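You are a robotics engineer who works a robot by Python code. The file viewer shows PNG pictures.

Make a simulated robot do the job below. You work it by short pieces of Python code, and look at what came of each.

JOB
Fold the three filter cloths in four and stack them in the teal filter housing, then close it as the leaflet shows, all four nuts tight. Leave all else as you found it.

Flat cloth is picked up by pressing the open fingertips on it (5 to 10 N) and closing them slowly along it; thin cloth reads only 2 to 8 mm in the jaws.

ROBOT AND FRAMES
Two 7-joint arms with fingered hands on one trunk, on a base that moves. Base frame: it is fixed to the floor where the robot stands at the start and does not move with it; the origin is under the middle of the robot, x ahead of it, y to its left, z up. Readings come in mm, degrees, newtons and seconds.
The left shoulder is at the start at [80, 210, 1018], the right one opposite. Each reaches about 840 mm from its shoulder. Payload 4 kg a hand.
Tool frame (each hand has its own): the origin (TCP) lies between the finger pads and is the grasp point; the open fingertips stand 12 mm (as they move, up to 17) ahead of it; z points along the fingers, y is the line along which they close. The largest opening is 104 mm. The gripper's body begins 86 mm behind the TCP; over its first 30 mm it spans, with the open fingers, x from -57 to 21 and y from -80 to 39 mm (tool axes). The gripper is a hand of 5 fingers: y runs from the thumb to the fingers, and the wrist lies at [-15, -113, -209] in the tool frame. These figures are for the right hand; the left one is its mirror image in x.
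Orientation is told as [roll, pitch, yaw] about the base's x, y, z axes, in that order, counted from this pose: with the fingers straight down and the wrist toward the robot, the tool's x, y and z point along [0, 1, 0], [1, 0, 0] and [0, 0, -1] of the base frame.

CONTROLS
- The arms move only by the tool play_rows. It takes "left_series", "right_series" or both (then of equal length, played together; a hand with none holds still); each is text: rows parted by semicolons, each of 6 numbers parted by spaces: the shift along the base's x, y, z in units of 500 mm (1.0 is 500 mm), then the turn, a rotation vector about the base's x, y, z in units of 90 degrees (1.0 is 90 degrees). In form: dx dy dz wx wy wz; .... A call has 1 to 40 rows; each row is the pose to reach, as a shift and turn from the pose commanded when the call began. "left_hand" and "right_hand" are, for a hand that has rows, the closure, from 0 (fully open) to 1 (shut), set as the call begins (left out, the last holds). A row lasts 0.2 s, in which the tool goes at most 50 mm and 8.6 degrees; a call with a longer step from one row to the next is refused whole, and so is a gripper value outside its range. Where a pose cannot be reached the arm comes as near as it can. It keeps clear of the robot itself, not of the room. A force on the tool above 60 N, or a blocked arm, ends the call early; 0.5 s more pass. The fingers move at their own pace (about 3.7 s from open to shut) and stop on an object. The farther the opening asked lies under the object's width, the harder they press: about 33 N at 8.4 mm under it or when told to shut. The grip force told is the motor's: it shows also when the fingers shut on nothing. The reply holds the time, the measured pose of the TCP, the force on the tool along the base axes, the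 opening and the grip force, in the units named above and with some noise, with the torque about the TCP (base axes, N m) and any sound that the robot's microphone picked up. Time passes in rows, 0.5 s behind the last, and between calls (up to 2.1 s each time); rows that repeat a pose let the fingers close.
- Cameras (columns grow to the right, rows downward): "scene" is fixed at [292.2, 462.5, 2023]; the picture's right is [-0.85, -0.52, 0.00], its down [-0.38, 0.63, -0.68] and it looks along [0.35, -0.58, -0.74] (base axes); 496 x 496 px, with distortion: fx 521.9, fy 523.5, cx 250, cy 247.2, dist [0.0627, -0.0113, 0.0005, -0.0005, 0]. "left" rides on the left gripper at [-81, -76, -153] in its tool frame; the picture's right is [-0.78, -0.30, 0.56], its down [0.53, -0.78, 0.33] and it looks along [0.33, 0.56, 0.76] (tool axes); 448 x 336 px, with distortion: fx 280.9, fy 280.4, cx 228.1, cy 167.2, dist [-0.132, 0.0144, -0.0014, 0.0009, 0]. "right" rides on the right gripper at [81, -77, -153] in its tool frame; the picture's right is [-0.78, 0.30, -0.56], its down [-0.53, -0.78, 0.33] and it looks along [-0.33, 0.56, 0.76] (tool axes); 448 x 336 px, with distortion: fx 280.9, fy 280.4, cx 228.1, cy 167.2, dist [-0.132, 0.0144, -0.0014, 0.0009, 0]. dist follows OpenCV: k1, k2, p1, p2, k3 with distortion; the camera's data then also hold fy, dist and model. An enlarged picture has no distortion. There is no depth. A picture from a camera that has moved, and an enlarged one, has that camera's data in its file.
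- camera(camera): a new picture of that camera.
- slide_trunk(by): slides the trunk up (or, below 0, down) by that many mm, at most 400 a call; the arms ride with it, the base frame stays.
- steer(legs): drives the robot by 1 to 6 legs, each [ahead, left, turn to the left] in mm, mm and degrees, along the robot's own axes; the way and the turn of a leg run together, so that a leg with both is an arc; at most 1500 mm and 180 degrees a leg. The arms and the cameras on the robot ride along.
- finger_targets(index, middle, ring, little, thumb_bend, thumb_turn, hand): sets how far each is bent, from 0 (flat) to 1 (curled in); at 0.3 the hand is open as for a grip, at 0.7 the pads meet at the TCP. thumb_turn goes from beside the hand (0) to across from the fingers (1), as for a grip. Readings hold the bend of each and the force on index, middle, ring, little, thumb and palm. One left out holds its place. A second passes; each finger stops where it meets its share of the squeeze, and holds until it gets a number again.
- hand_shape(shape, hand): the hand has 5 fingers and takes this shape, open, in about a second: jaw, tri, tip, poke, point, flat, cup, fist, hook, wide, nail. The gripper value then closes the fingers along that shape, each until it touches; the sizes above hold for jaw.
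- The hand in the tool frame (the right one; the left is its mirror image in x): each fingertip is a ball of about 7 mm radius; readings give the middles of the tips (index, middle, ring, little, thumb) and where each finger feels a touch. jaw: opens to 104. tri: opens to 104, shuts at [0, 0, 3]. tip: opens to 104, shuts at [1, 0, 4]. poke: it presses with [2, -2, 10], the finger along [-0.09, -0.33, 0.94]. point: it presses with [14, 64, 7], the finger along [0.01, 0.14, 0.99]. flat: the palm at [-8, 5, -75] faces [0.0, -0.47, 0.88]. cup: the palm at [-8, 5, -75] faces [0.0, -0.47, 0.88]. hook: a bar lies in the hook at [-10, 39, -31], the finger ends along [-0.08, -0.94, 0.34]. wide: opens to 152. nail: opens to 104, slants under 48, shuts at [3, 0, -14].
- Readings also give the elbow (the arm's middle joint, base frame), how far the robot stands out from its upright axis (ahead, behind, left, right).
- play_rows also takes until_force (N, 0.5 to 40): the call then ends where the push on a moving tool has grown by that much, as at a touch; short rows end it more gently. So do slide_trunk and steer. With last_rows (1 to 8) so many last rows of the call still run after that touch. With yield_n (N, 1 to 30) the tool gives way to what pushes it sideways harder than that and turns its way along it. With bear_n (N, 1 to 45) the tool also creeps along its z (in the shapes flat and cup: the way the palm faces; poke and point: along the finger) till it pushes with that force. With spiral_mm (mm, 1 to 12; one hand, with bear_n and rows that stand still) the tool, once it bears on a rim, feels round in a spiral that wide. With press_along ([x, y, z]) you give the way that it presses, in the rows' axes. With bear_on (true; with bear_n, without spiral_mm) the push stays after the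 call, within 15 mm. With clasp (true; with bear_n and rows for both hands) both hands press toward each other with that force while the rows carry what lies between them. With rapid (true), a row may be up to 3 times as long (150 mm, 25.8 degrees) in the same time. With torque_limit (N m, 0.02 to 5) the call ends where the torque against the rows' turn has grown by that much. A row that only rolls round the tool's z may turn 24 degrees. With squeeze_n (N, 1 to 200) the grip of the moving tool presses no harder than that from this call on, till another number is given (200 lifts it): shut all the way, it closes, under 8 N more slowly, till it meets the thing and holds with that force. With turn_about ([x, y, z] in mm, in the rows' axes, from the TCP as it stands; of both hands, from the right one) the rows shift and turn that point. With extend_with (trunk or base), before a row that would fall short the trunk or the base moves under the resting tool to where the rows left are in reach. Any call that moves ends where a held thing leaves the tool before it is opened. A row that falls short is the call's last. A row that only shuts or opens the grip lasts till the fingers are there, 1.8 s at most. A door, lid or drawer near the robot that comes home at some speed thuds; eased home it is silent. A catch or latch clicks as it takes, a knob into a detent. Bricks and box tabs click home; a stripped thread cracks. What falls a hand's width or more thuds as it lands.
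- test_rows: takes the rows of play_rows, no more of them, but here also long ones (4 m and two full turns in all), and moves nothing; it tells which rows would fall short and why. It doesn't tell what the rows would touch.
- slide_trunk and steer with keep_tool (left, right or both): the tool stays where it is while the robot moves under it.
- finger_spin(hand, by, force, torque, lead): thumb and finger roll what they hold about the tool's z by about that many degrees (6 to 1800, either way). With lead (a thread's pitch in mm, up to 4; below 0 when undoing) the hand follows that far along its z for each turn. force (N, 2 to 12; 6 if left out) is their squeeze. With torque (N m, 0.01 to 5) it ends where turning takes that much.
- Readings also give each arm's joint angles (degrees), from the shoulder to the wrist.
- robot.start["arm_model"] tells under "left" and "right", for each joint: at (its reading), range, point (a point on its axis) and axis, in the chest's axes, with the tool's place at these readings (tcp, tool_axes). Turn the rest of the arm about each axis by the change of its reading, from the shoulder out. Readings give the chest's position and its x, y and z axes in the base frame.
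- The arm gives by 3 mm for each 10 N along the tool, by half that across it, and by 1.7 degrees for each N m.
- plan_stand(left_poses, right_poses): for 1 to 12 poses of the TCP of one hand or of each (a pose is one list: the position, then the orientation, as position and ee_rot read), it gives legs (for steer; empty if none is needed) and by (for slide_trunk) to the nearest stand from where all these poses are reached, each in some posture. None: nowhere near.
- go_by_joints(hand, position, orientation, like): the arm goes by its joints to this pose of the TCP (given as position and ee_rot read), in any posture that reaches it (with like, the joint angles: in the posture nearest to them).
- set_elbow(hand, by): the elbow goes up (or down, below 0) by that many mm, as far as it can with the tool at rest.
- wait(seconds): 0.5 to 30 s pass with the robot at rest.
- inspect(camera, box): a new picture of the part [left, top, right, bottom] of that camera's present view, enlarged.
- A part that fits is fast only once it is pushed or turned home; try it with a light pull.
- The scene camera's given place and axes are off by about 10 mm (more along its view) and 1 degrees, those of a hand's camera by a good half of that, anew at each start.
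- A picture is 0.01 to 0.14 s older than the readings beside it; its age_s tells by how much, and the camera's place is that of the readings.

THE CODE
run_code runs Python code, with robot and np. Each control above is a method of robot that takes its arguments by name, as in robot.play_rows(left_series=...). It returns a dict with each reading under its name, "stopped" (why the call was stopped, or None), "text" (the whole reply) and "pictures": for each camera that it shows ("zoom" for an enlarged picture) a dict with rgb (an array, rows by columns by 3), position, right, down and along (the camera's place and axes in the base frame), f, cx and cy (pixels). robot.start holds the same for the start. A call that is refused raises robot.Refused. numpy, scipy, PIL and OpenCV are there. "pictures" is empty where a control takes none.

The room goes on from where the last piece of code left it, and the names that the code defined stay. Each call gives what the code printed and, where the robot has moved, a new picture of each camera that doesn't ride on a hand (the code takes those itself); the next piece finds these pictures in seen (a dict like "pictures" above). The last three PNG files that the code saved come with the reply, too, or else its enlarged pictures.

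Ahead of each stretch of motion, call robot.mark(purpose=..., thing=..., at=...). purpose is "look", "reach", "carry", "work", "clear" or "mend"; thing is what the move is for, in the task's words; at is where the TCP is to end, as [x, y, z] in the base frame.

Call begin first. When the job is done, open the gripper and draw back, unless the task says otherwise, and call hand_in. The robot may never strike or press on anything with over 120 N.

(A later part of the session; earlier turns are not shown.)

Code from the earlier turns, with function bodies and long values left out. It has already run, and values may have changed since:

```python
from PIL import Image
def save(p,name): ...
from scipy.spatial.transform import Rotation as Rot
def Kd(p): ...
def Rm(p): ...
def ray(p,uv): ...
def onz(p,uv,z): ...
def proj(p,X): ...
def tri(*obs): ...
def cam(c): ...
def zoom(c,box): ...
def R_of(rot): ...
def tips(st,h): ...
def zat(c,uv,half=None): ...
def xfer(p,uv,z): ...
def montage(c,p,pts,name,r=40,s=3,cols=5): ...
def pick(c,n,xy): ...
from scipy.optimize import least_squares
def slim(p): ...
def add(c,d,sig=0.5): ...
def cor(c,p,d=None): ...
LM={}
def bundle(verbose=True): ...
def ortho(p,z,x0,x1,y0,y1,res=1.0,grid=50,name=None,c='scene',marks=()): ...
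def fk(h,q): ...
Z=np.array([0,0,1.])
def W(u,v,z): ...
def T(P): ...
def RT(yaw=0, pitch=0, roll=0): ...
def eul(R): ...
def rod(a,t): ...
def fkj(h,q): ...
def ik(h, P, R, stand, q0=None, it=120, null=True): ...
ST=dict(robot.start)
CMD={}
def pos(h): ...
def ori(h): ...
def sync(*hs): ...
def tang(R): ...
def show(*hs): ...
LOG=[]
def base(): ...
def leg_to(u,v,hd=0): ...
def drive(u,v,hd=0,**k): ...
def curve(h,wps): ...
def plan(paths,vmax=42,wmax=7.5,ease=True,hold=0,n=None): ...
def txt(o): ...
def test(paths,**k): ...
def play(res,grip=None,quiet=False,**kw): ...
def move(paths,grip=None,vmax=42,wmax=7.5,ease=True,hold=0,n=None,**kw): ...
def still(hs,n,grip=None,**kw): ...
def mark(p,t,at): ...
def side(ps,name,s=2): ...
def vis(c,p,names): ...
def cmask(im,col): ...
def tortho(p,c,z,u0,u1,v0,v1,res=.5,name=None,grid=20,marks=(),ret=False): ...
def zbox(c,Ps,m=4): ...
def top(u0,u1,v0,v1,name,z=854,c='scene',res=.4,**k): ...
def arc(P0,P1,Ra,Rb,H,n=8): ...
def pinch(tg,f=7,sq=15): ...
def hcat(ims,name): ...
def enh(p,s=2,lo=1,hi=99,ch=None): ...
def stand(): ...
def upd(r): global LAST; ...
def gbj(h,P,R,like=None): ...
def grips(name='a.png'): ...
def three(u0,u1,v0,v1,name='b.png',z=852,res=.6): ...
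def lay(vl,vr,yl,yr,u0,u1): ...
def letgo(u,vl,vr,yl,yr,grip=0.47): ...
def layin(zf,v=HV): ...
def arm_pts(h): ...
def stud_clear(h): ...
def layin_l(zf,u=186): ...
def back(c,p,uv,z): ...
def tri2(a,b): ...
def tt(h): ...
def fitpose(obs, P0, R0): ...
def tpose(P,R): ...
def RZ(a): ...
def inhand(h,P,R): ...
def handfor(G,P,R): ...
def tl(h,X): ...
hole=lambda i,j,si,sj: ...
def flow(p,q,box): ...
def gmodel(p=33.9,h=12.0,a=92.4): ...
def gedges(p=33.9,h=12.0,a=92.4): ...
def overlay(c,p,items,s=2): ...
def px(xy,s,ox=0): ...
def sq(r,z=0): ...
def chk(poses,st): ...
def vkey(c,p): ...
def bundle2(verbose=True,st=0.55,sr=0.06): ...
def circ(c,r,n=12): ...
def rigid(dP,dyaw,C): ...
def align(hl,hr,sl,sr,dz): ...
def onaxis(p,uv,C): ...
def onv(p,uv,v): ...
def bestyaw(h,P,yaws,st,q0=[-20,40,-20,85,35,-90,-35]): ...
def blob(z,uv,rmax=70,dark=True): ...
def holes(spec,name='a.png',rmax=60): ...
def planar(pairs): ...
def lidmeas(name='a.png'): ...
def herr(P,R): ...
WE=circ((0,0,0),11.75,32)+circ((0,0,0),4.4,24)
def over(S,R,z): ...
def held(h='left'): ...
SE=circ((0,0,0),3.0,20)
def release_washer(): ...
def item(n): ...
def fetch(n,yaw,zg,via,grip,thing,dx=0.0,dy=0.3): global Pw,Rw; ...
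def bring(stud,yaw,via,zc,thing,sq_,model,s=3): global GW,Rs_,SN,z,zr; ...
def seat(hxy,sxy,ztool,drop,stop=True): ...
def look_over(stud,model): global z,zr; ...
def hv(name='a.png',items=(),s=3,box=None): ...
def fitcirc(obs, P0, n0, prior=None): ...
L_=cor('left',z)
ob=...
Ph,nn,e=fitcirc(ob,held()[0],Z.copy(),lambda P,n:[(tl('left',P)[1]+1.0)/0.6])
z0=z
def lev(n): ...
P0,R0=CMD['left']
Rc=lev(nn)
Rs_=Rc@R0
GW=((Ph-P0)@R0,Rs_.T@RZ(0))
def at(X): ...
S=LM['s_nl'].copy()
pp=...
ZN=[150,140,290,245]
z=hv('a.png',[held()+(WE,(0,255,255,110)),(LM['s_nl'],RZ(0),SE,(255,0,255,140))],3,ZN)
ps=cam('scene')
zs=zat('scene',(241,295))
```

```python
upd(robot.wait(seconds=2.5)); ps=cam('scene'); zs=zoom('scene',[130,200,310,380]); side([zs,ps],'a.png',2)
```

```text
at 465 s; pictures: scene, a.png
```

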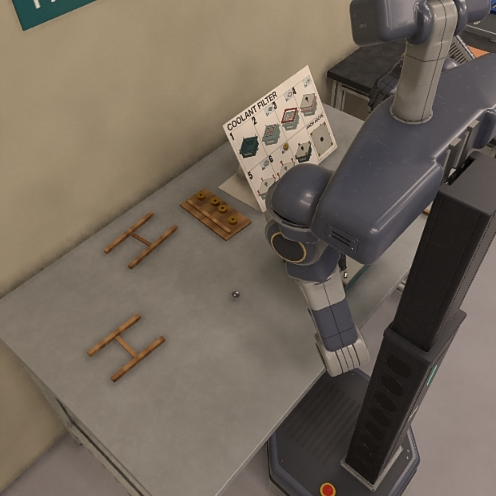

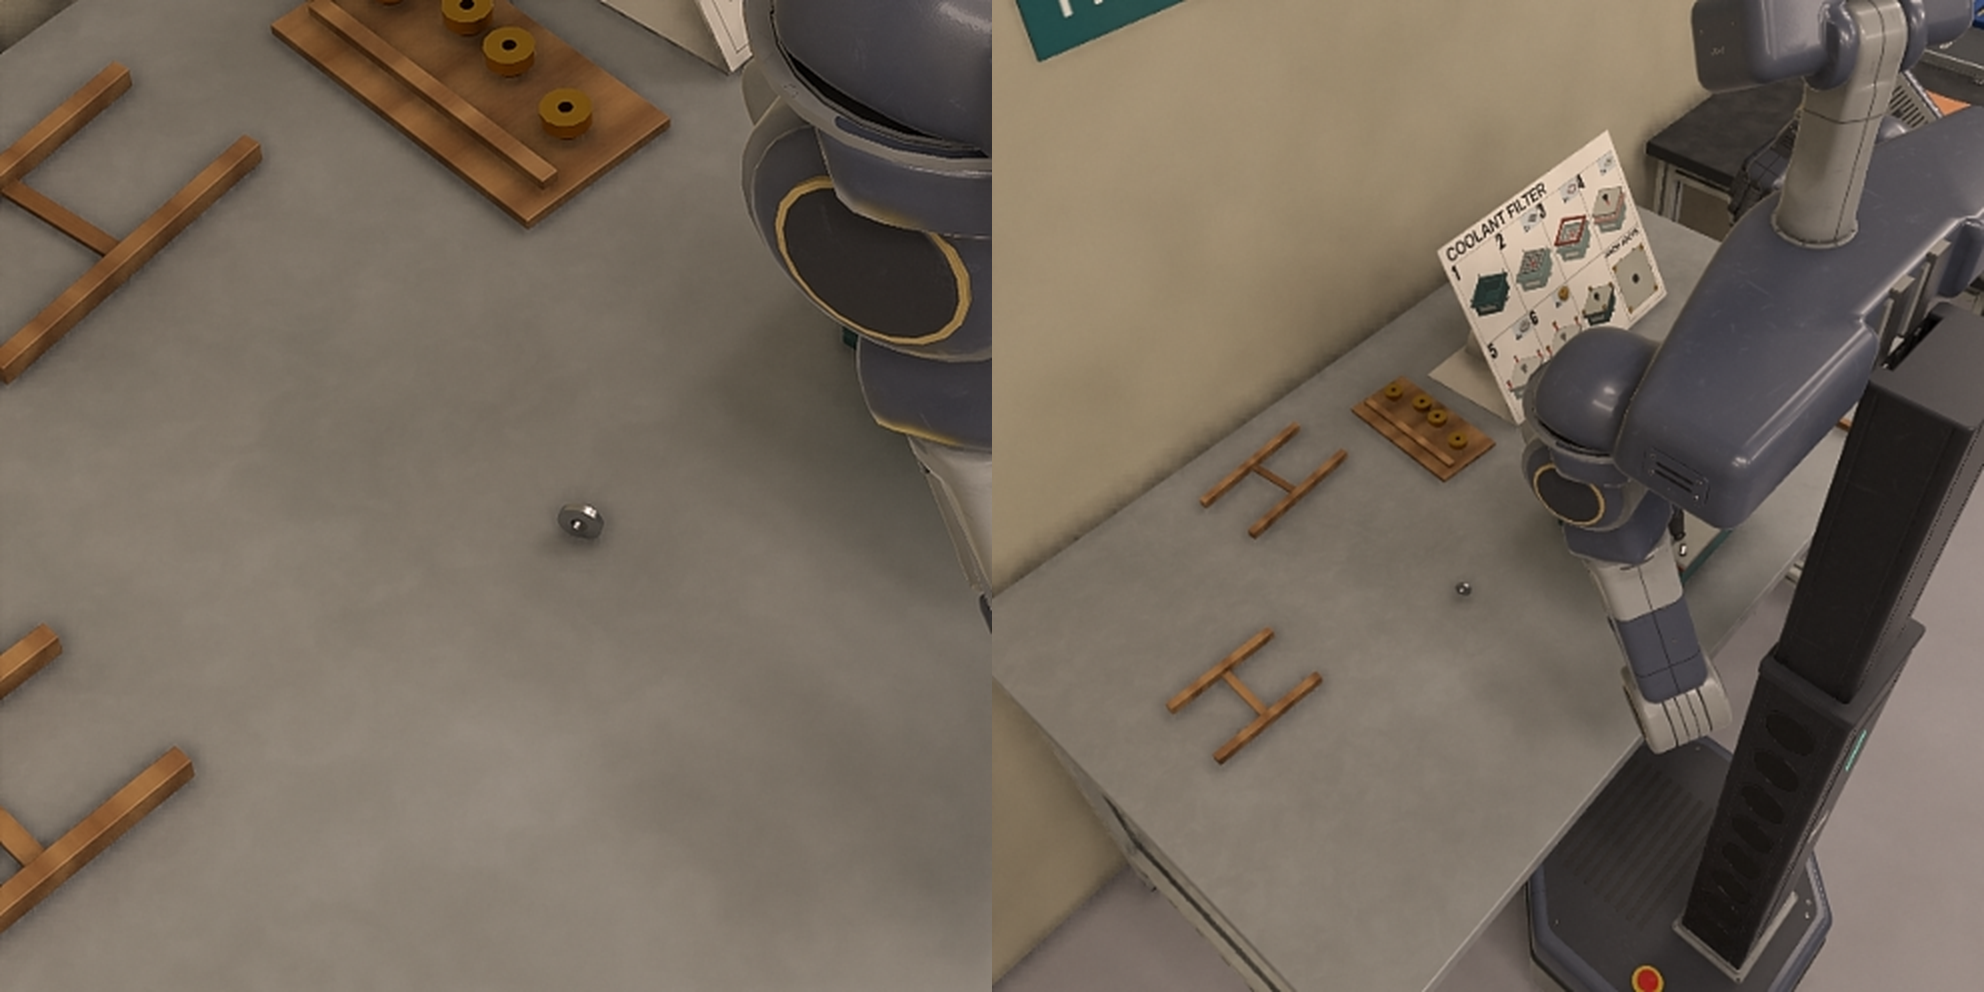

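```python
def camclear(q,h='left'):
    p,r,pts,J=fkj(h,q); c=p+r@np.array([-81,-76,-153]); out=[]
    for A_,B_ in((pts[3],pts[5]),(pts[1],pts[3])):
        t=np.clip((c-A_)@(B_-A_)/((B_-A_)@(B_-A_)),0,1); out.append(round(float(np.linalg.norm(c-A_-t*(B_-A_)))))
    return out,c.round().tolist()
for l in LOG:
    if l['time_s']>385 and 'left_joint angles' in l: print(l['time_s'],np.round(l['left_joint angles']).astype(int).tolist(),camclear(l['left_joint angles']),'STOP' if l.get('stopped') else '')
zs=zat('scene',(235.5,294.5),half=20); side([zs],'a.png',3)
```

```text
386.0 [-13, 72, -13, 28, 31, -67, -32] ([115, 299], [581.0, -36.0, -104.0]) 
388.4 [-14, 70, -12, 21, 32, -59, -35] ([116, 306], [584.0, -38.0, -154.0]) 
389.6 [-14, 70, -12, 20, 32, -58, -36] ([116, 307], [584.0, -39.0, -163.0]) 
391.8 [-14, 70, -12, 20, 32, -58, -36] ([116, 307], [584.0, -39.0, -162.0]) 
393.0 [-14, 70, -12, 22, 32, -60, -35] ([116, 305], [585.0, -39.0, -148.0]) 
396.5 [-41, 55, -26, 84, 24, -95, 5] ([117, 320], [220.0, -213.0, -31.0]) 
398.2 [-40, 50, -27, 84, 23, -91, 4] ([117, 323], [222.0, -212.0, -60.0]) 
399.0 [-40, 49, -27, 84, 23, -90, 4] ([117, 324], [222.0, -212.0, -69.0]) 
400.7 [-40, 49, -27, 84, 23, -90, 4] ([117, 324], [222.0, -212.0, -69.0]) 
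404.1 [-10, 60, -13, 43, 42, -81, -55] ([94, 248], [515.0, 16.0, -137.0]) 
405.6 [-10, 59, -13, 41, 42, -78, -58] ([95, 250], [516.0, 17.0, -163.0]) 
407.6 [-10, 59, -13, 41, 42, -78, -58] ([95, 250], [516.0, 18.0, -163.0]) 
410.7 [8, 52, -47, 109, 72, -101, -22] ([108, 213], [256.0, 42.0, -32.0]) 
412.3 [10, 47, -50, 109, 68, -99, -25] ([106, 216], [256.0, 40.0, -62.0]) 
413.0 [10, 46, -51, 108, 67, -98, -26] ([106, 217], [256.0, 40.0, -70.0]) 
414.6 [10, 46, -51, 108, 67, -98, -26] ([106, 217], [256.0, 40.0, -70.0]) 
417.1 [4, 59, -43, 57, 62, -76, -43] ([107, 274], [480.0, 18.0, -138.0]) 
418.7 [4, 57, -44, 55, 61, -73, -45] ([108, 276], [481.0, 17.0, -164.0]) 
420.7 [4, 57, -44, 55, 61, -73, -45] ([108, 275], [480.0, 17.0, -164.0]) 
423.4 [4, 57, -44, 55, 62, -73, -45] ([108, 276], [480.0, 18.0, -164.0]) 
427.1 [-36, 36, -64, 90, 27, -68, 10] ([117, 354], [43.0, -176.0, -210.0]) 
428.9 [-35, 33, -66, 87, 25, -63, 8] ([117, 357], [44.0, -175.0, -243.0]) 
429.5 [-35, 32, -66, 86, 25, -62, 8] ([117, 357], [43.0, -174.0, -250.0]) 
431.2 [-35, 32, -66, 86, 25, -62, 8] ([117, 357], [44.0, -174.0, -250.0]) 
434.9 [7, 36, -51, 59, 43, -50, -27] ([117, 329], [427.0, -15.0, -319.0]) 
436.1 [6, 36, -50, 54, 44, -46, -30] ([117, 332], [427.0, -16.0, -343.0]) 
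437.9 [6, 36, -50, 54, 44, -46, -30] ([117, 332], [426.0, -16.0, -343.0]) 
442.5 [15, -22, -60, 122, 18, -102, -73] ([48, 171], [83.0, 56.0, -212.0]) STOP
443.6 [15, -22, -60, 122, 18, -102, -73] ([48, 172], [83.0, 55.0, -212.0]) 
446.8 [11, -35, -17, 110, 25, -90, -114] ([73, 219], [86.0, 163.0, -343.0]) 
448.2 [11, -33, -17, 104, 25, -87, -115] ([79, 228], [88.0, 161.0, -369.0]) 
449.3 [11, -33, -17, 104, 25, -86, -115] ([80, 229], [89.0, 161.0, -371.0]) 
451.1 [11, -33, -17, 104, 25, -86, -115] ([80, 229], [88.0, 161.0, -371.0]) STOP
452.5 [11, -33, -17, 104, 25, -86, -115] ([79, 228], [88.0, 161.0, -369.0]) 
453.2 [11, -33, -16, 103, 26, -86, -116] ([80, 229], [90.0, 163.0, -373.0]) 
454.6 [11, -32, -16, 103, 26, -86, -116] ([80, 230], [90.0, 164.0, -375.0]) 
456.7 [11, -32, -16, 103, 26, -86, -116] ([81, 230], [91.0, 164.0, -375.0]) 
458.2 [10, -34, -16, 110, 25, -90, -113] ([72, 218], [89.0, 164.0, -343.0]) 
459.2 [10, -34, -16, 110, 25, -90, -113] ([72, 218], [90.0, 164.0, -344.0]) 
461.7 [11, -19, -44, 123, 22, -112, -72] ([36, 152], [107.0, 95.0, -206.0]) STOP
464.8 [11, -19, -44, 123, 22, -112, -72] ([35, 152], [107.0, 95.0, -207.0])
at 465 s; pictures: a.png
```

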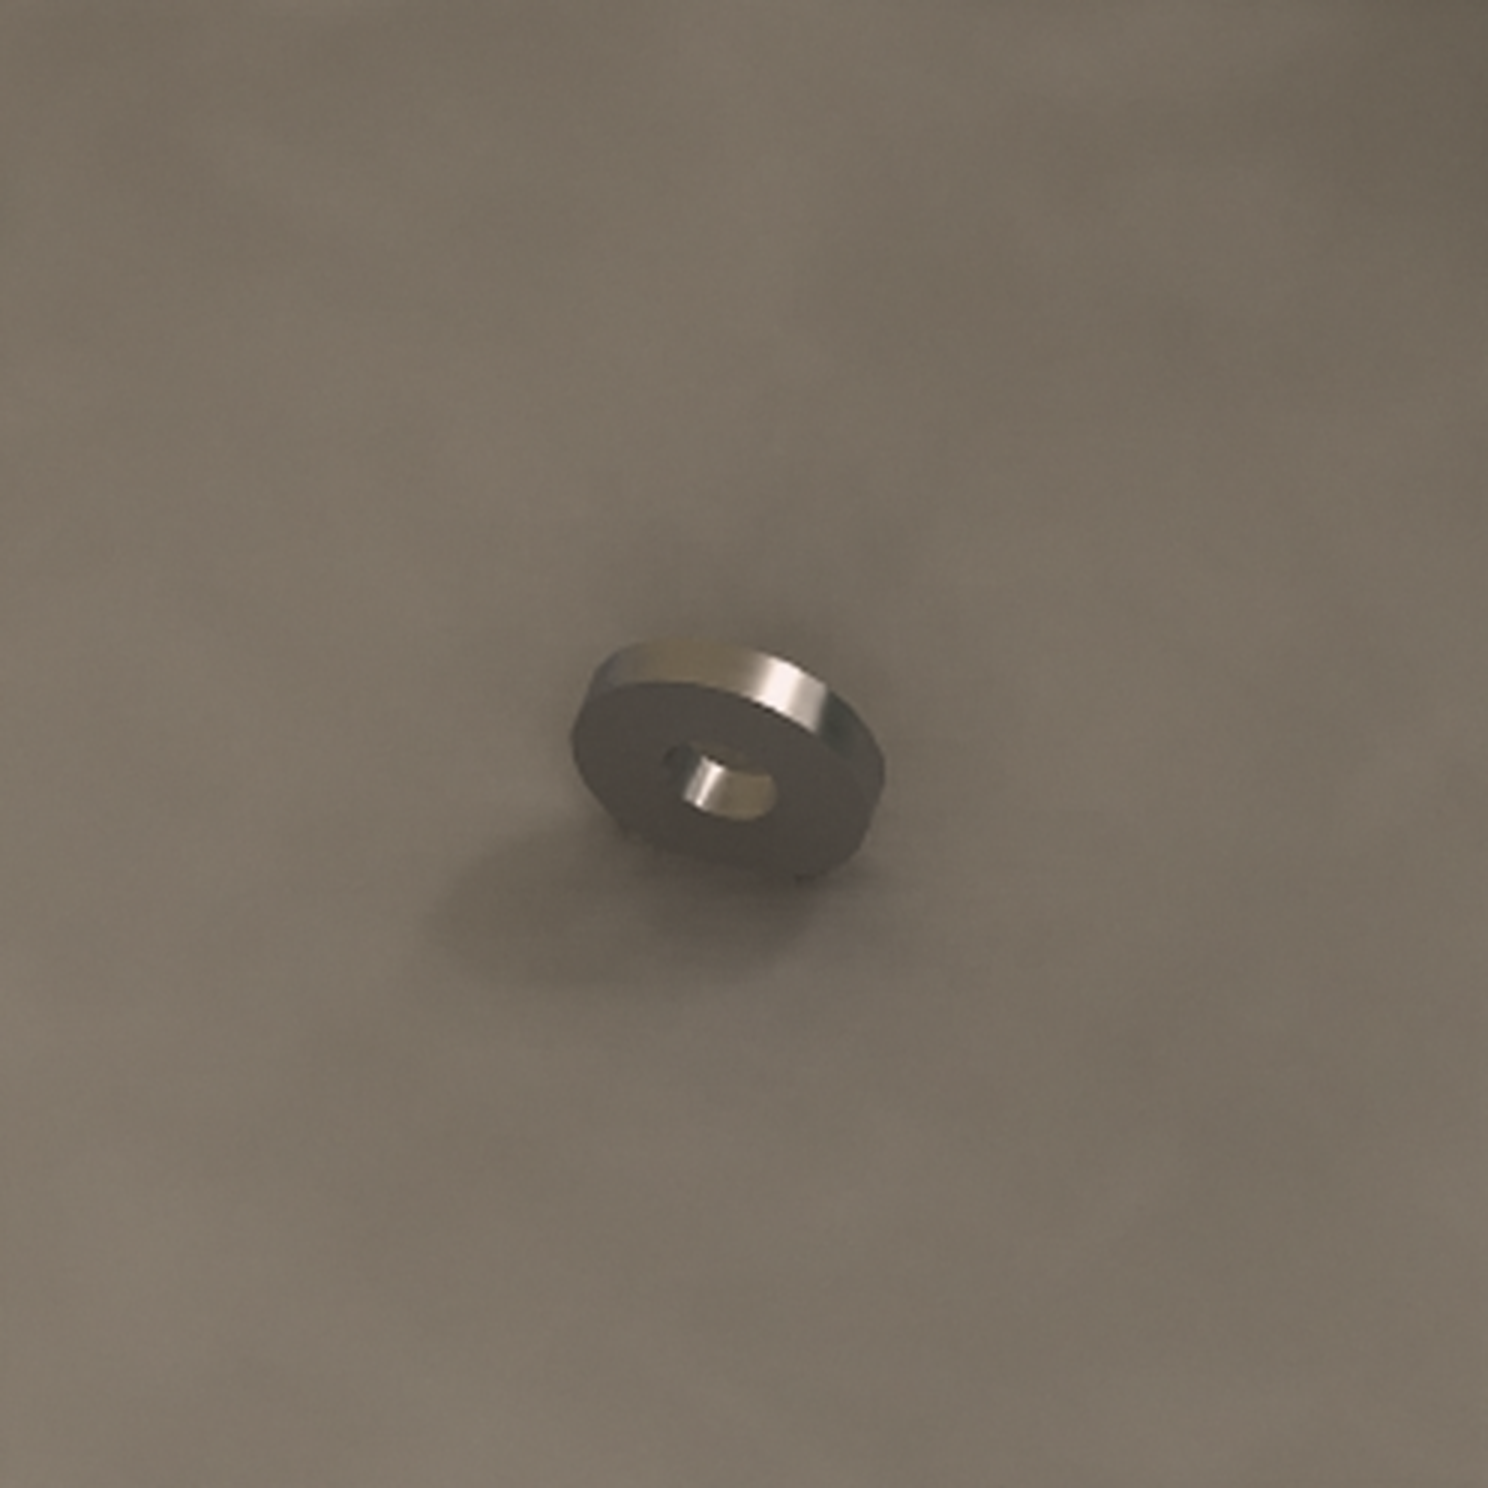

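```python
S_=cor('scene',zs)
e1,e2=onz(S_,px((571,738),3),860.8),onz(S_,px((871,828),3),860.8); cf=onz(S_,px((720,783),3),860.8); d=T(e1)-T(e2); print(T(cf),np.linalg.norm(d),np.degrees(np.arctan2(d[1],d[0])))
mark('mend','washer',cf)
drive(-240,-110,0,keep_tool='left'); show()
```

```text
[307.04610471 -80.76058078 860.8       ] 23.836513711679064 20.640142875309987
base (array([-243.4, -107.8]), 0.2, 1371.5)
left T [  97.6 -194.9  993.7] ypr [-115.6   -4.5  -10.3] F [-0.5, -0.4, -0.5] w 0.0 g 2.9 ff [0.0, 0.0, 0.0, 0.1, 0.0, 0.0] q [-4, 38, -47, 76, 60, -94, -56] elb [   8.  102. 1125.]
right T [  26.  -545.3 1168.9] ypr [75.  -0.3  0. ] F [-0.7, -1.0, 1.7] w 38.2 g 0.1 ff [0.0, 0.1, 0.0, 0.0, 0.1, 0.1] q [107, 70, -69, 95, 110, -109, -80] elb [-259. -583. 1264.]
at 470 s; pictures: scene
```

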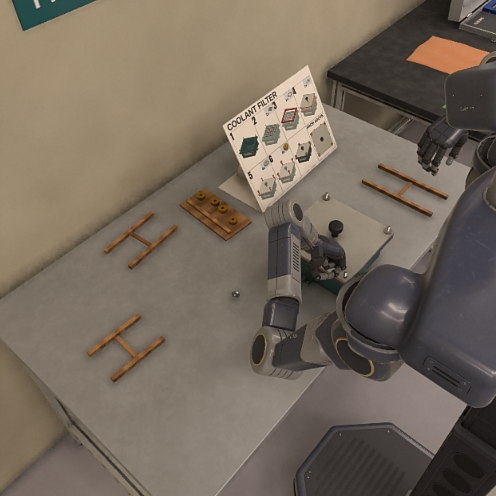

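```python
import inspect as _i
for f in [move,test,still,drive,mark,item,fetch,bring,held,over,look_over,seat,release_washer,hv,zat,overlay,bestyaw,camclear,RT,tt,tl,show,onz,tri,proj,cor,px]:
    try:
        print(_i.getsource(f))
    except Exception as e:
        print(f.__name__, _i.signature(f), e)
```

```text
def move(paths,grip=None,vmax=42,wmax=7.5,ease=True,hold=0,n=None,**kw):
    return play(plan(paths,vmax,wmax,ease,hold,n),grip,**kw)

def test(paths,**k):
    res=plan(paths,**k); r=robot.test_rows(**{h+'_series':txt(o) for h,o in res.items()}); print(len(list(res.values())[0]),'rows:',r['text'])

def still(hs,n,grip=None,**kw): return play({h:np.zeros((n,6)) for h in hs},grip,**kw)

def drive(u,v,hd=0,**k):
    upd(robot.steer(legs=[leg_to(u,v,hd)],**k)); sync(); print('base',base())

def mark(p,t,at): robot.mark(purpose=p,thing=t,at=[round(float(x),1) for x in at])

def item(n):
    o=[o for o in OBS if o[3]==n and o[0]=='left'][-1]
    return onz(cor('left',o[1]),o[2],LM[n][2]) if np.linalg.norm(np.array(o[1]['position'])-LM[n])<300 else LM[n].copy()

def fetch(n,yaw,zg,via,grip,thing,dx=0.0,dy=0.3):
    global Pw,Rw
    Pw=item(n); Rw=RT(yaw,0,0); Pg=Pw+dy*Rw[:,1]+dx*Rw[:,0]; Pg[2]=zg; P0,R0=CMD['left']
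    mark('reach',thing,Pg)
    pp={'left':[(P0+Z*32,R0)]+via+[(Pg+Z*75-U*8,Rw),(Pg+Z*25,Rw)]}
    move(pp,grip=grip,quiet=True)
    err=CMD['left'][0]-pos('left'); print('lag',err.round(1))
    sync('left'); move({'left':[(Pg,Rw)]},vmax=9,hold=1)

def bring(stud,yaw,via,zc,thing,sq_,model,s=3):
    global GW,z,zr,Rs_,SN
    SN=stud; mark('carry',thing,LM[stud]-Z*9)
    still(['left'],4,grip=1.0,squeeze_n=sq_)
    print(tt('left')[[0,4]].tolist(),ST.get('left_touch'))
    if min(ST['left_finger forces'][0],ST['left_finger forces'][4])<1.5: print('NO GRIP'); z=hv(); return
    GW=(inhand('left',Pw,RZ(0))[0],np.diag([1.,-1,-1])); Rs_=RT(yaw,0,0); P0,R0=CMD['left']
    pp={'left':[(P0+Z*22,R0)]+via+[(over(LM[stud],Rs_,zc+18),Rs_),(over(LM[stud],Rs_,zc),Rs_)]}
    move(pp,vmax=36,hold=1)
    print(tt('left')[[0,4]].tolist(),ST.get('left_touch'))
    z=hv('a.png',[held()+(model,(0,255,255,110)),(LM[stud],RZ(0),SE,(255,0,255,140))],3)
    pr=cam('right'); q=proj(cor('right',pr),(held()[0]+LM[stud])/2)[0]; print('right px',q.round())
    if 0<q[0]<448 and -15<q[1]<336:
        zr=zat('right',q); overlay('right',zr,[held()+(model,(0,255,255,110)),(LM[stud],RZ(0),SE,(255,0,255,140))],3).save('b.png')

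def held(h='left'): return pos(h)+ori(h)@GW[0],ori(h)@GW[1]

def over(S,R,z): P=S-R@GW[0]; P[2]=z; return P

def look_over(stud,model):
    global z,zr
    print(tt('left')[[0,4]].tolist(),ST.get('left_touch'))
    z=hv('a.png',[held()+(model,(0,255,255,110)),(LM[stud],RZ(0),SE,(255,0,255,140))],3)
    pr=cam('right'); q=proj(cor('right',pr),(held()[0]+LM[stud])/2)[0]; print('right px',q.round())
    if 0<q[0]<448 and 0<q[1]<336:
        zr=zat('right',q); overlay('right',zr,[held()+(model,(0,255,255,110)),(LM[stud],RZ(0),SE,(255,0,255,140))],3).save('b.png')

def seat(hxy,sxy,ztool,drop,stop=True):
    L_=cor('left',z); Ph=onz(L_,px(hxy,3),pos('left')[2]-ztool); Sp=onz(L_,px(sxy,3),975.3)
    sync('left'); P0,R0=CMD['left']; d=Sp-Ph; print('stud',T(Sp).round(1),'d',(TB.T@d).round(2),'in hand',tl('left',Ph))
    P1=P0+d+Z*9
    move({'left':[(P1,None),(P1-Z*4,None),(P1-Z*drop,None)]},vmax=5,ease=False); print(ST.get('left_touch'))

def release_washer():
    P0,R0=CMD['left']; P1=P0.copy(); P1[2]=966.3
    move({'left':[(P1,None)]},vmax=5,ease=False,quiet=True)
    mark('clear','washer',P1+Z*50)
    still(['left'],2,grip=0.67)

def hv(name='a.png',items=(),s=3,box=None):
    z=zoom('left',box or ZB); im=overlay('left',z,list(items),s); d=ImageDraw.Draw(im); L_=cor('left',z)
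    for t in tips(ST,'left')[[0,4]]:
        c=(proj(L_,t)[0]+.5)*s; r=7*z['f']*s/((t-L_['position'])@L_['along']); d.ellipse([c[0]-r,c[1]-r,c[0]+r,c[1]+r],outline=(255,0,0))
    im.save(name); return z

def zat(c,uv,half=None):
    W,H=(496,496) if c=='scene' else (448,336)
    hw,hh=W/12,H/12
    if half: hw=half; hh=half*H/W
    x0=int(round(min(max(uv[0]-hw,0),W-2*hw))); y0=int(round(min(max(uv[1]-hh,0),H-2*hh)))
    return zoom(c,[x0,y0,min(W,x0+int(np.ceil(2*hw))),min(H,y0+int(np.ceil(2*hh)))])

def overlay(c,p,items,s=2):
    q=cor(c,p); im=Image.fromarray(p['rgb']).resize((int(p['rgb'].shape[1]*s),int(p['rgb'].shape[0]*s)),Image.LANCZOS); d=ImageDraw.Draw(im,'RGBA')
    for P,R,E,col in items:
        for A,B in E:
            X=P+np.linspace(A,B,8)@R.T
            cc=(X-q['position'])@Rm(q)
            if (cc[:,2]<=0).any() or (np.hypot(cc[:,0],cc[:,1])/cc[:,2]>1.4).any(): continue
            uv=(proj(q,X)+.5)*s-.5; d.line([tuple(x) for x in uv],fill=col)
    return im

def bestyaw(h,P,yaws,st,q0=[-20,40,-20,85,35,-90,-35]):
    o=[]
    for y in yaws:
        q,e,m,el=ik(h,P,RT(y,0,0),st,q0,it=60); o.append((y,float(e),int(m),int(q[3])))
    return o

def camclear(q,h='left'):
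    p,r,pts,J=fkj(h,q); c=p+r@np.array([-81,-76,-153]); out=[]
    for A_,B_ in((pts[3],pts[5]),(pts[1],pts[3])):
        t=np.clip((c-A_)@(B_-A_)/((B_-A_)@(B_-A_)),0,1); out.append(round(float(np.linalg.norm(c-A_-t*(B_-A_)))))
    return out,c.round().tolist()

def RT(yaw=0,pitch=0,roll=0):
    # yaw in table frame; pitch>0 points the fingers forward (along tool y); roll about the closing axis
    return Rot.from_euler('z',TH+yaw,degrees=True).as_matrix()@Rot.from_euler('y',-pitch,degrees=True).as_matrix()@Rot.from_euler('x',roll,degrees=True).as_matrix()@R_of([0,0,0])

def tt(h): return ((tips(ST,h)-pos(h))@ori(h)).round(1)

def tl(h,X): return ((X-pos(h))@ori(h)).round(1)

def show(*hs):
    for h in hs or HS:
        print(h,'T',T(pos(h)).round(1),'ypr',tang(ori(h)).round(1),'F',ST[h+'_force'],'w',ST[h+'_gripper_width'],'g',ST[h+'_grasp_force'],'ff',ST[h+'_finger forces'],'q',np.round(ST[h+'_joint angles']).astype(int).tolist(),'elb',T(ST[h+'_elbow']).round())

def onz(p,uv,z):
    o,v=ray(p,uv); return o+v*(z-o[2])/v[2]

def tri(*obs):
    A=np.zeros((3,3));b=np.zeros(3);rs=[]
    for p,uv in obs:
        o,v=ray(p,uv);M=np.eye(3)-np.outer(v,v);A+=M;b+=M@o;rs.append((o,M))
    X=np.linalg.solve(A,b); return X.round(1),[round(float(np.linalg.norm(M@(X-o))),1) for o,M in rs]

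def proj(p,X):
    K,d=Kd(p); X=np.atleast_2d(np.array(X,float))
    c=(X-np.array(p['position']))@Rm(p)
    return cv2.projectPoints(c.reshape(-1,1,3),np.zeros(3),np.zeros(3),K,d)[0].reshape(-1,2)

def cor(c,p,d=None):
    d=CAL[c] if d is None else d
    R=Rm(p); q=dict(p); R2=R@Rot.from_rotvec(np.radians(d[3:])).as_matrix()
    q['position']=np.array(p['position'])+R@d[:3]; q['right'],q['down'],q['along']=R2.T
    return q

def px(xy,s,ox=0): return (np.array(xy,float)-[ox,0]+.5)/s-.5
at 470 s; pictures: none, as the robot has not moved
```

```python
show(); print(base())
ps=cam('scene'); pl=cam('left'); pr=cam('right')
Image.fromarray(ps['rgb']).resize((992,992),Image.LANCZOS).save('a.png')
hcat([Image.fromarray(pl['rgb']).resize((896,672),Image.LANCZOS),Image.fromarray(pr['rgb']).resize((896,672),Image.LANCZOS)]).save('b.png')
Pq=W(307,-80.8,860.8)
for c,p in (('scene',ps),('left',pl),('right',pr)): print(c,proj(cor(c,p),Pq).round())
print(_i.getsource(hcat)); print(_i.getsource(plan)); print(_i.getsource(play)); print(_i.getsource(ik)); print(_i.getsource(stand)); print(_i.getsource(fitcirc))
```

```text
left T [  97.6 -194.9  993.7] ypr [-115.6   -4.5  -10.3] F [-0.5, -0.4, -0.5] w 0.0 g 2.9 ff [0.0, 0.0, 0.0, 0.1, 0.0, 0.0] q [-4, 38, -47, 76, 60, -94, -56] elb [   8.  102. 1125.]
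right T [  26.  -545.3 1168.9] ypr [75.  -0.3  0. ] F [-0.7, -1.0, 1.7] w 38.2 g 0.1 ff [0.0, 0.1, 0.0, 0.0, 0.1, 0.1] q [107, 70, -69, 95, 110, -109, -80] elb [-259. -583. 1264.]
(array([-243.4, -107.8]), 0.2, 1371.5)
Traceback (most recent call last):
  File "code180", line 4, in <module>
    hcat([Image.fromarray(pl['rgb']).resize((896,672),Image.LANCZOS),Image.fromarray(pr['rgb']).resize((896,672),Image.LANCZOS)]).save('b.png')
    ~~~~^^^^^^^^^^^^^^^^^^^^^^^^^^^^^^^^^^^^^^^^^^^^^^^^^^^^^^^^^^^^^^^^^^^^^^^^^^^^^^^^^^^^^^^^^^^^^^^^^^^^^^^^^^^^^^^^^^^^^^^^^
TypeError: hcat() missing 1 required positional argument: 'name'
at 470 s; pictures: a.png
```

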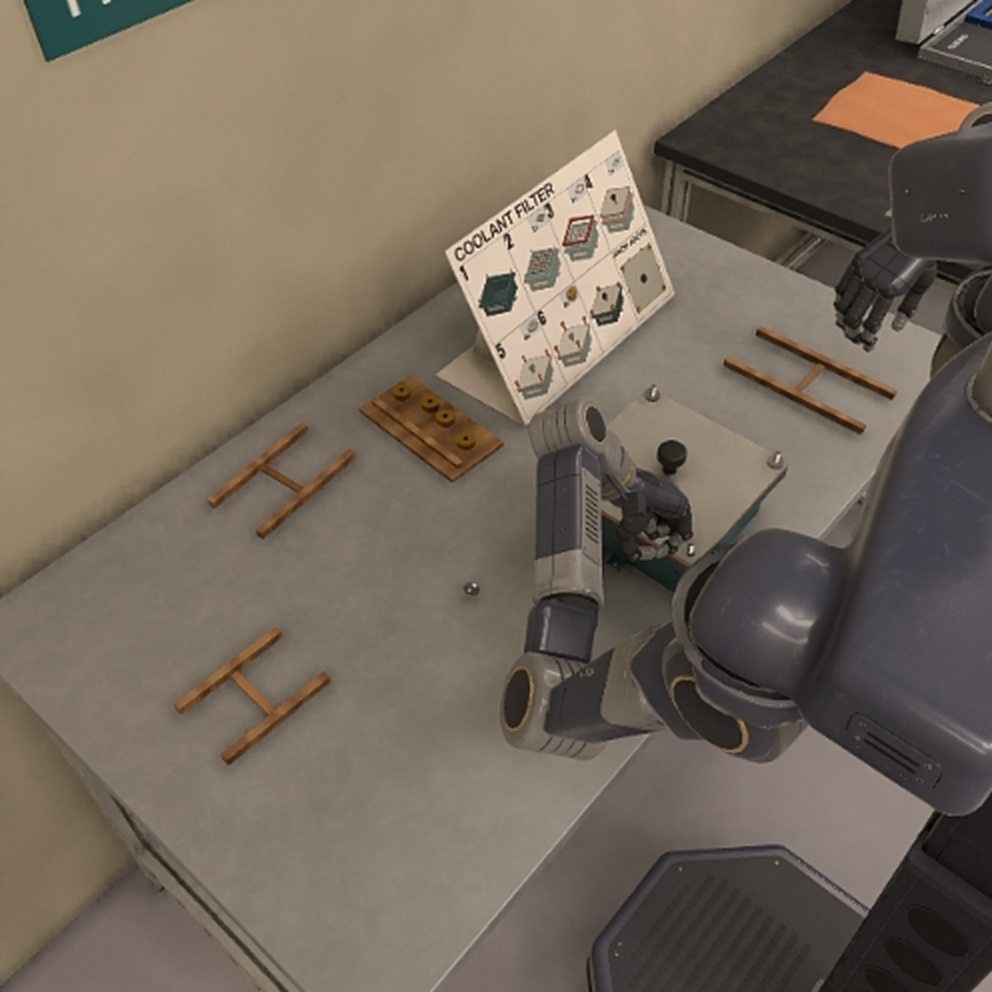

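```python
Pq=W(307,-80.8,860.8)
for c,p in (('scene',ps),('left',pl),('right',pr)): print(c,proj(cor(c,p),Pq).round())
z1=zat('scene',proj(cor('scene',ps),Pq)[0]); 
Image.fromarray(z1['rgb']).resize((992,992),Image.LANCZOS).save('a.png')
Image.fromarray(pl['rgb']).resize((896,672),Image.LANCZOS).save('b.png')
z2=zoom('scene',[218,60,348,215]); Image.fromarray(z2['rgb']).resize((int(z2['rgb'].shape[1]*2.4),int(z2['rgb'].shape[0]*2.4)),Image.LANCZOS).save('c.png')
```

```text
scene [[235. 295.]]
left [[216. 468.]]
right [[264. 101.]]
at 470 s; pictures: a.png, b.png, c.png
```

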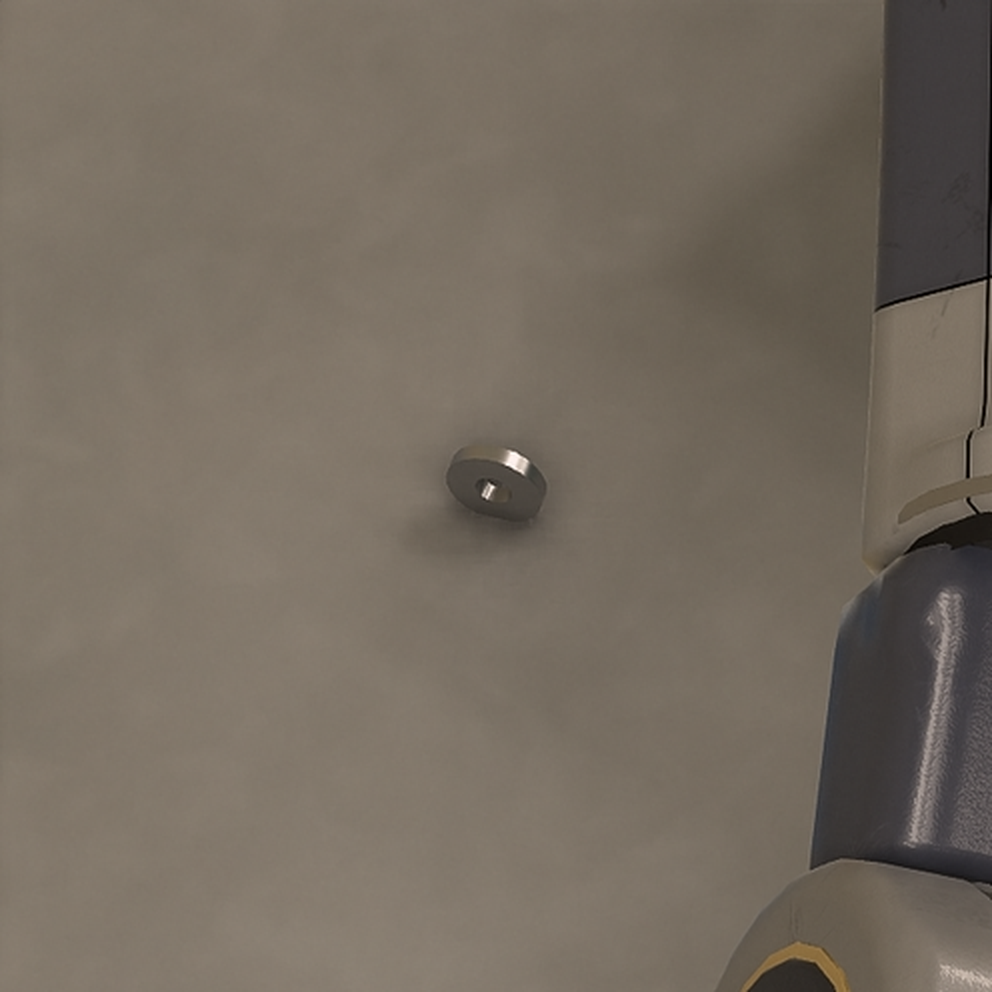

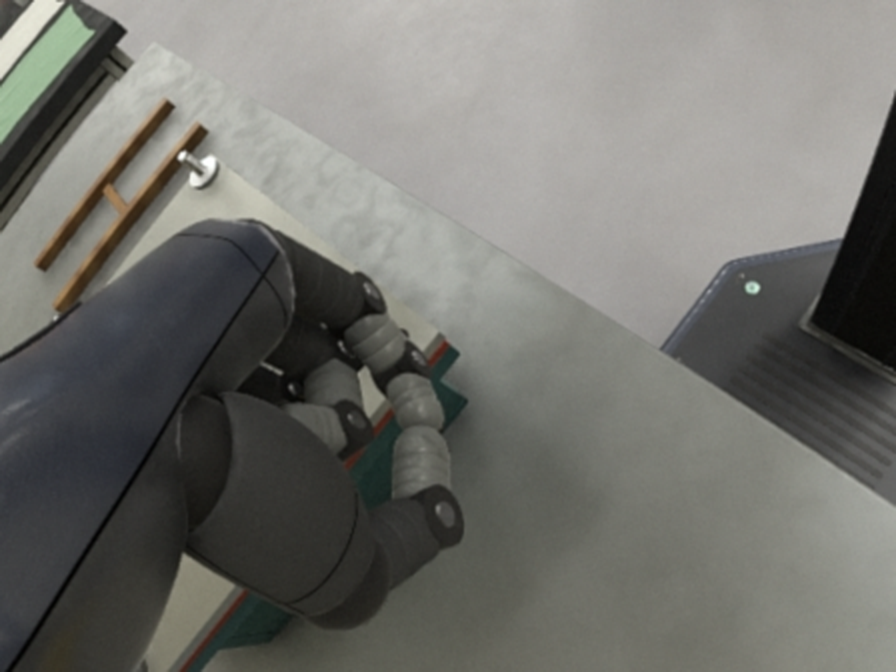

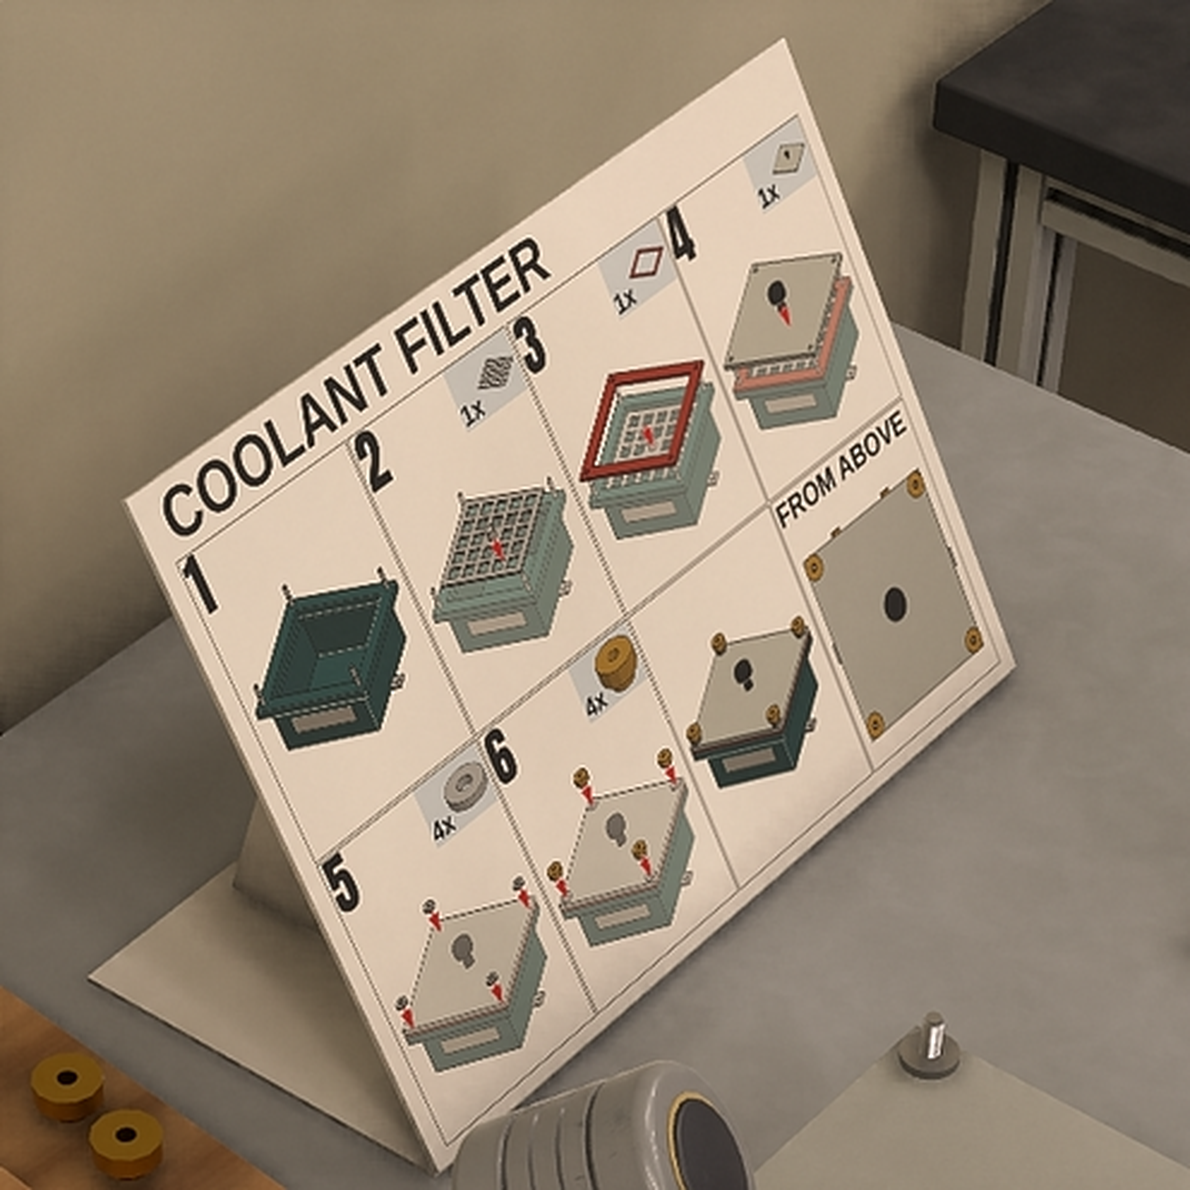

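```python
print(len(LOG),type(LOG[-1]))
def lg(i):
    r=LOG[i]
    try:
        P=np.array(r['left_position']); 
    except Exception as e:
        print(list(r.keys())); raise
    R=R_of(r['left_ee_rot']); t=((tips(r,'left')-P)@R).round(1)
    print(i,r.get('time'),T(P).round(1),tang(R).round(1),'w',r['left_gripper_width'],'F',r['left_force'],'ff',r['left_finger forces'],t[[0,4]].tolist(),r.get('stopped'), r.get('sound'))
for i in range(len(LOG)-34,len(LOG)): lg(i)
st=stand()
for yaw in (-69,-50,-30):
    for P in (W(307,-85,845),W(200,-170,990),W(84,-260,975)):
        q,e,m,el=ik('left',P,RT(yaw,0,0),st,ST['left_joint angles']); print(yaw,T(P).round(),q,e,m,el,camclear(q)[0])
```

```text
193 <class 'dict'>
159 None [ 294.1 -468.   966.4] [-70.1  -0.1   0.1] w 34.2 F [-0.2, -0.8, 0.6] ff [0.1, 0.1, 0.1, 0.1, 0.0, 0.0] [[-0.9, 25.9, 4.1], [-0.3, -25.8, 3.2]] None None
160 None [ 583.7 -247.9  897.7] [-74.7   0.2  -0.2] w 34.2 F [0.1, -0.7, 0.0] ff [0.1, 0.0, 0.0, 0.0, 0.0, 0.1] [[-0.9, 25.9, 4.1], [-0.3, -25.8, 3.2]] None None
161 None [ 583.6 -247.3  872.3] [-75.2   0.1  -0.1] w 34.2 F [0.0, -1.3, 0.4] ff [0.0, 0.0, 0.1, 0.1, 0.1, 0.0] [[-0.9, 25.9, 4.1], [-0.3, -25.8, 3.2]] None None
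162 None [ 583.6 -247.3  872.3] [-75.2   0.1  -0.1] w 16.2 F [0.0, -1.3, 0.3] ff [5.1, 0.1, 0.1, 0.1, 5.1, 0.0] [[-1.4, 14.8, 4.6], [0.2, -16.2, 2.9]] None None
163 None [ 292.3 -258.5 1004.8] [-1.002e+02 -1.000e-01  0.000e+00] w 16.2 F [0.8, -1.0, 0.5] ff [5.0, 0.0, 0.0, 0.1, 5.2, 0.0] [[-1.4, 14.8, 4.6], [0.2, -16.2, 2.9]] None None
164 None [ 292.5 -260.8  974.3] [-1.002e+02 -1.000e-01  0.000e+00] w 16.3 F [0.2, -0.3, 0.5] ff [5.1, 0.0, 0.1, 0.1, 5.1, 0.0] [[0.1, 14.9, 4.3], [-0.7, -16.3, 3.3]] None None
165 None [ 292.4 -260.8  966.8] [-1.002e+02 -1.000e-01 -1.000e-01] w 16.2 F [0.0, -2.4, -0.4] ff [5.4, 0.1, 0.0, 0.0, 5.5, 0.1] [[0.1, 14.9, 4.3], [-0.6, -17.0, 2.3]] None None
166 None [ 292.5 -260.7  967.1] [-1.002e+02 -1.000e-01  0.000e+00] w 33.4 F [0.1, -2.4, -0.2] ff [0.0, 0.0, 0.1, 0.1, 0.0, 0.0] [[-0.1, 24.5, 4.4], [-0.3, -24.4, 3.0]] None None
167 None [ 548.4 -246.   897.4] [-74.9  -0.    0. ] w 31.9 F [0.5, -0.3, -0.5] ff [0.1, 0.1, 0.0, 0.1, 0.0, 0.1] [[1.0, 23.8, 4.4], [-0.3, -24.4, 3.0]] None None
168 None [ 549.2 -246.7  872.4] [-74.9   0.1   0.1] w 35.1 F [-0.2, -1.0, 0.9] ff [0.0, 0.0, 0.1, 0.0, 0.0, 0.0] [[1.0, 23.8, 4.4], [-0.3, -24.4, 3.0]] None None
169 None [ 549.2 -246.6  872.7] [-74.9   0.1   0.1] w 18.1 F [-0.2, -1.1, 1.1] ff [4.8, 0.0, 0.0, 0.0, 4.8, 0.1] [[-0.1, 17.9, 4.1], [-0.0, -15.1, 3.5]] None None
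170 None [ 549.1 -246.8 1051.9] [-74.9   0.1   0.1] w 18.0 F [-0.4, -0.9, -2.1] ff [4.5, 0.0, 0.0, 0.0, 4.5, 0.1] [[-0.1, 17.9, 4.1], [-0.0, -15.1, 3.5]] None None
171 None [  85.4 -470.2 1006. ] [-95.   -0.   -0.3] w 18.0 F [0.0, -1.3, 0.3] ff [4.6, 0.0, 0.0, 0.0, 4.6, 0.1] [[-0.1, 17.9, 4.1], [0.0, -15.1, 3.5]] None None
172 None [  85.6 -468.7  973.6] [-95.   -0.1  -0.4] w 18.3 F [0.0, -0.3, -0.1] ff [4.6, 0.1, 0.1, 0.0, 4.5, 0.0] [[-0.1, 17.9, 4.1], [-1.7, -14.9, 2.7]] None None
173 None [  85.3 -468.8  966.1] [-95.   -0.   -0.4] w 18.3 F [1.3, -1.4, 0.2] ff [4.7, 0.0, 0.0, 0.1, 4.4, 0.0] [[-0.1, 17.9, 4.1], [-0.1, -14.9, 2.7]] None None
174 None [  85.6 -468.7  966.2] [-95.   -0.   -0.4] w 34.2 F [1.2, -1.3, 0.3] ff [0.0, 0.0, 0.0, 0.0, 0.0, 0.1] [[0.0, 24.0, 4.3], [-0.3, -26.0, 3.1]] None None
175 None [ 506.5 -241.8  896.9] [-55.2  -0.1   0.2] w 34.4 F [0.6, -0.4, 0.0] ff [0.0, 0.0, 0.0, 0.0, 0.1, 0.2] [[-0.0, 24.0, 4.3], [-0.3, -26.0, 3.1]] None None
176 None [ 506.8 -242.4  873. ] [-55.1  -0.1   0.3] w 34.4 F [-0.8, -0.8, 1.5] ff [0.1, 0.0, 0.1, 0.0, 0.1, 0.0] [[0.0, 24.0, 4.3], [-0.3, -26.0, 3.1]] None None
177 None [ 506.7 -242.3  872.9] [-55.1  -0.1   0.3] w 19.3 F [-0.6, -1.0, 1.5] ff [4.5, 0.0, 0.0, 0.0, 4.3, 0.0] [[0.6, 16.0, 3.9], [-0.1, -16.1, 2.8]] None None
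178 None [  83.5 -261.5 1005.6] [-119.8   -0.    -0.2] w 10.8 F [1.7, 0.1, 0.7] ff [0.1, 0.0, 0.0, 0.1, 0.1, 0.0] [[-1.2, 13.3, 3.9], [0.1, -12.3, 1.6]] stopped in row 17 (left hand): the held thing left the tool; the commanded pose is now the measured one None
179 None [  83.4 -261.9 1005.5] [-119.8   -0.    -0.2] w 93.9 F [1.4, -0.2, 0.9] ff [0.1, 0.0, 0.0, 0.0, 0.0, 0.0] [[-0.4, 50.2, 4.7], [-0.4, -58.7, 2.3]] None None
180 None [  95.2 -151.1  875. ] [-1.15e+02 -1.00e-01  0.00e+00] w 33.6 F [0.6, -0.6, 1.9] ff [0.1, 0.1, 0.1, 0.0, 0.0, 0.1] [[-1.8, 23.2, -13.7], [-1.1, -24.9, -15.3]] None None
181 None [  97.7 -152.4  849.4] [-1.15e+02 -1.00e-01  0.00e+00] w 33.6 F [0.8, -1.2, 0.5] ff [0.1, 0.1, 0.0, 0.0, 0.1, 0.0] [[-1.8, 23.2, -13.7], [-1.1, -24.9, -15.3]] None None
182 None [  98.3 -152.6  846.4] [-1.15e+02 -1.00e-01  0.00e+00] w 33.6 F [-0.6, -1.1, 0.0] ff [0.0, 0.0, 0.1, 0.0, 0.1, 0.0] [[-1.8, 23.2, -13.7], [-1.1, -24.9, -15.3]] None None
183 None [  97.9 -152.9  847.1] [-1.15e+02 -1.00e-01  0.00e+00] w 2.5 F [0.4, -0.4, 1.7] ff [1.7, 0.0, 0.1, 0.0, 0.0, 0.1] [[-4.0, 4.6, -13.2], [-2.6, -9.8, -14.7]] stopped in row 3 (left hand): the held thing left the tool; the commanded pose is now the measured one None
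184 None [  97.6 -152.8  849. ] [-1.15e+02 -1.00e-01  0.00e+00] w 34.4 F [0.4, -1.2, 0.0] ff [0.0, 0.0, 0.0, 0.0, 0.0, 0.0] [[-1.6, 24.6, -14.3], [-2.6, -24.3, -15.2]] None None
185 None [  99.7 -149.9  845. ] [-1.15e+02 -1.00e-01  0.00e+00] w 34.4 F [0.8, -1.4, 0.3] ff [0.0, 0.0, 0.0, 0.0, 0.1, 0.0] [[-1.6, 24.6, -14.3], [-2.6, -24.3, -15.2]] None None
186 None [  99.9 -150.   843.3] [-115.   -0.    0.] w 34.6 F [-0.7, -1.6, 4.2] ff [2.9, 0.0, 0.0, 0.0, 0.0, 0.0] [[-1.6, 24.6, -14.3], [-2.6, -24.3, -15.2]] None None
187 None [ 100.3 -149.7  843.6] [-1.149e+02 -1.000e-01  0.000e+00] w 16.1 F [-0.1, -0.3, 5.6] ff [7.5, 0.0, 0.1, 0.0, 7.3, 0.0] [[-3.0, 15.2, -12.8], [-3.1, -16.8, -15.6]] None None
188 None [  99.4 -149.7  874.6] [-1.15e+02 -1.00e-01  0.00e+00] w 15.4 F [0.6, -0.4, -1.6] ff [4.9, 0.2, 0.1, 0.0, 4.9, 0.0] [[-3.0, 15.2, -12.8], [-3.1, -16.8, -15.6]] None None
189 None [  99.5 -149.7  874.4] [-1.15e+02 -1.00e-01  0.00e+00] w 15.4 F [0.5, -0.5, -1.7] ff [5.0, 0.0, 0.1, 0.0, 4.8, 0.1] [[-3.0, 15.2, -12.8], [-3.1, -16.8, -15.6]] None None
190 None [  96.8 -195.4  994.3] [-115.5   -4.6  -10.2] w 4.5 F [1.4, 0.3, -0.6] ff [0.0, 0.0, 0.1, 0.0, 0.1, 0.0] [[-3.5, 6.6, -13.4], [-2.9, -11.4, -15.1]] stopped in row 11 (left hand): the held thing left the tool; the commanded pose is now the measured one None
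191 None [  96.9 -195.4  994.1] [-115.5   -4.5  -10.2] w 0.0 F [1.5, 0.4, -0.8] ff [0.1, 0.1, 0.1, 0.0, 0.0, 0.1] [[-5.4, 4.0, -13.9], [-3.0, -8.6, -15.7]] None None
192 None [  97.6 -194.9  993.7] [-115.6   -4.5  -10.3] w 0.0 F [-0.5, -0.4, -0.5] ff [0.0, 0.0, 0.0, 0.1, 0.0, 0.0] [[-5.4, 4.0, -13.9], [-2.9, -7.4, -15.5]] None None
-69 [307. -85. 845.] [ -3.  35. -17.  40.  46. -57. -71.] 0.0 38 [  -5.   99. 1115.] [109, 279]
-69 [ 200. -170.  990.] [  4.  26. -40.  86.  36. -74. -31.] 0.0 41 [ -44.  121. 1096.] [113, 290]
-69 [  84. -260.  975.] [-16.  17. -40.  94.  18. -70. -11.] 0.0 45 [ -89.   92. 1080.] [117, 322]
-50 [307. -85. 845.] [ -2.  28. -20.  51.  35. -48. -45.] 0.0 49 [ -37.  103. 1098.] [117, 313]
-50 [ 200. -170.  990.] [ -5.  20. -32.  92.  18. -73. -11.] 0.0 42 [ -76.  102. 1083.] [117, 319]
-50 [  84. -260.  975.] [-25.  14. -36.  96.   1. -71.  12.] 0.0 44 [-106.   86. 1076.] [117, 352]
-30 [307. -85. 845.] [ -6.  23. -19.  57.  15. -43. -12.] 0.0 55 [ -61.   96. 1088.] [117, 350]
-30 [ 200. -170.  990.] [-15.  17. -26.  94.  -0. -74.  13.] 0.0 41 [ -91.   89. 1079.] [117, 351]
-30 [  84. -260.  975.] [-35.  15. -32.  94. -14. -78.  38.] 0.0 37 [-106.   73. 1077.] [117, 378]
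at 470 s; pictures: none, as the robot has not moved
```

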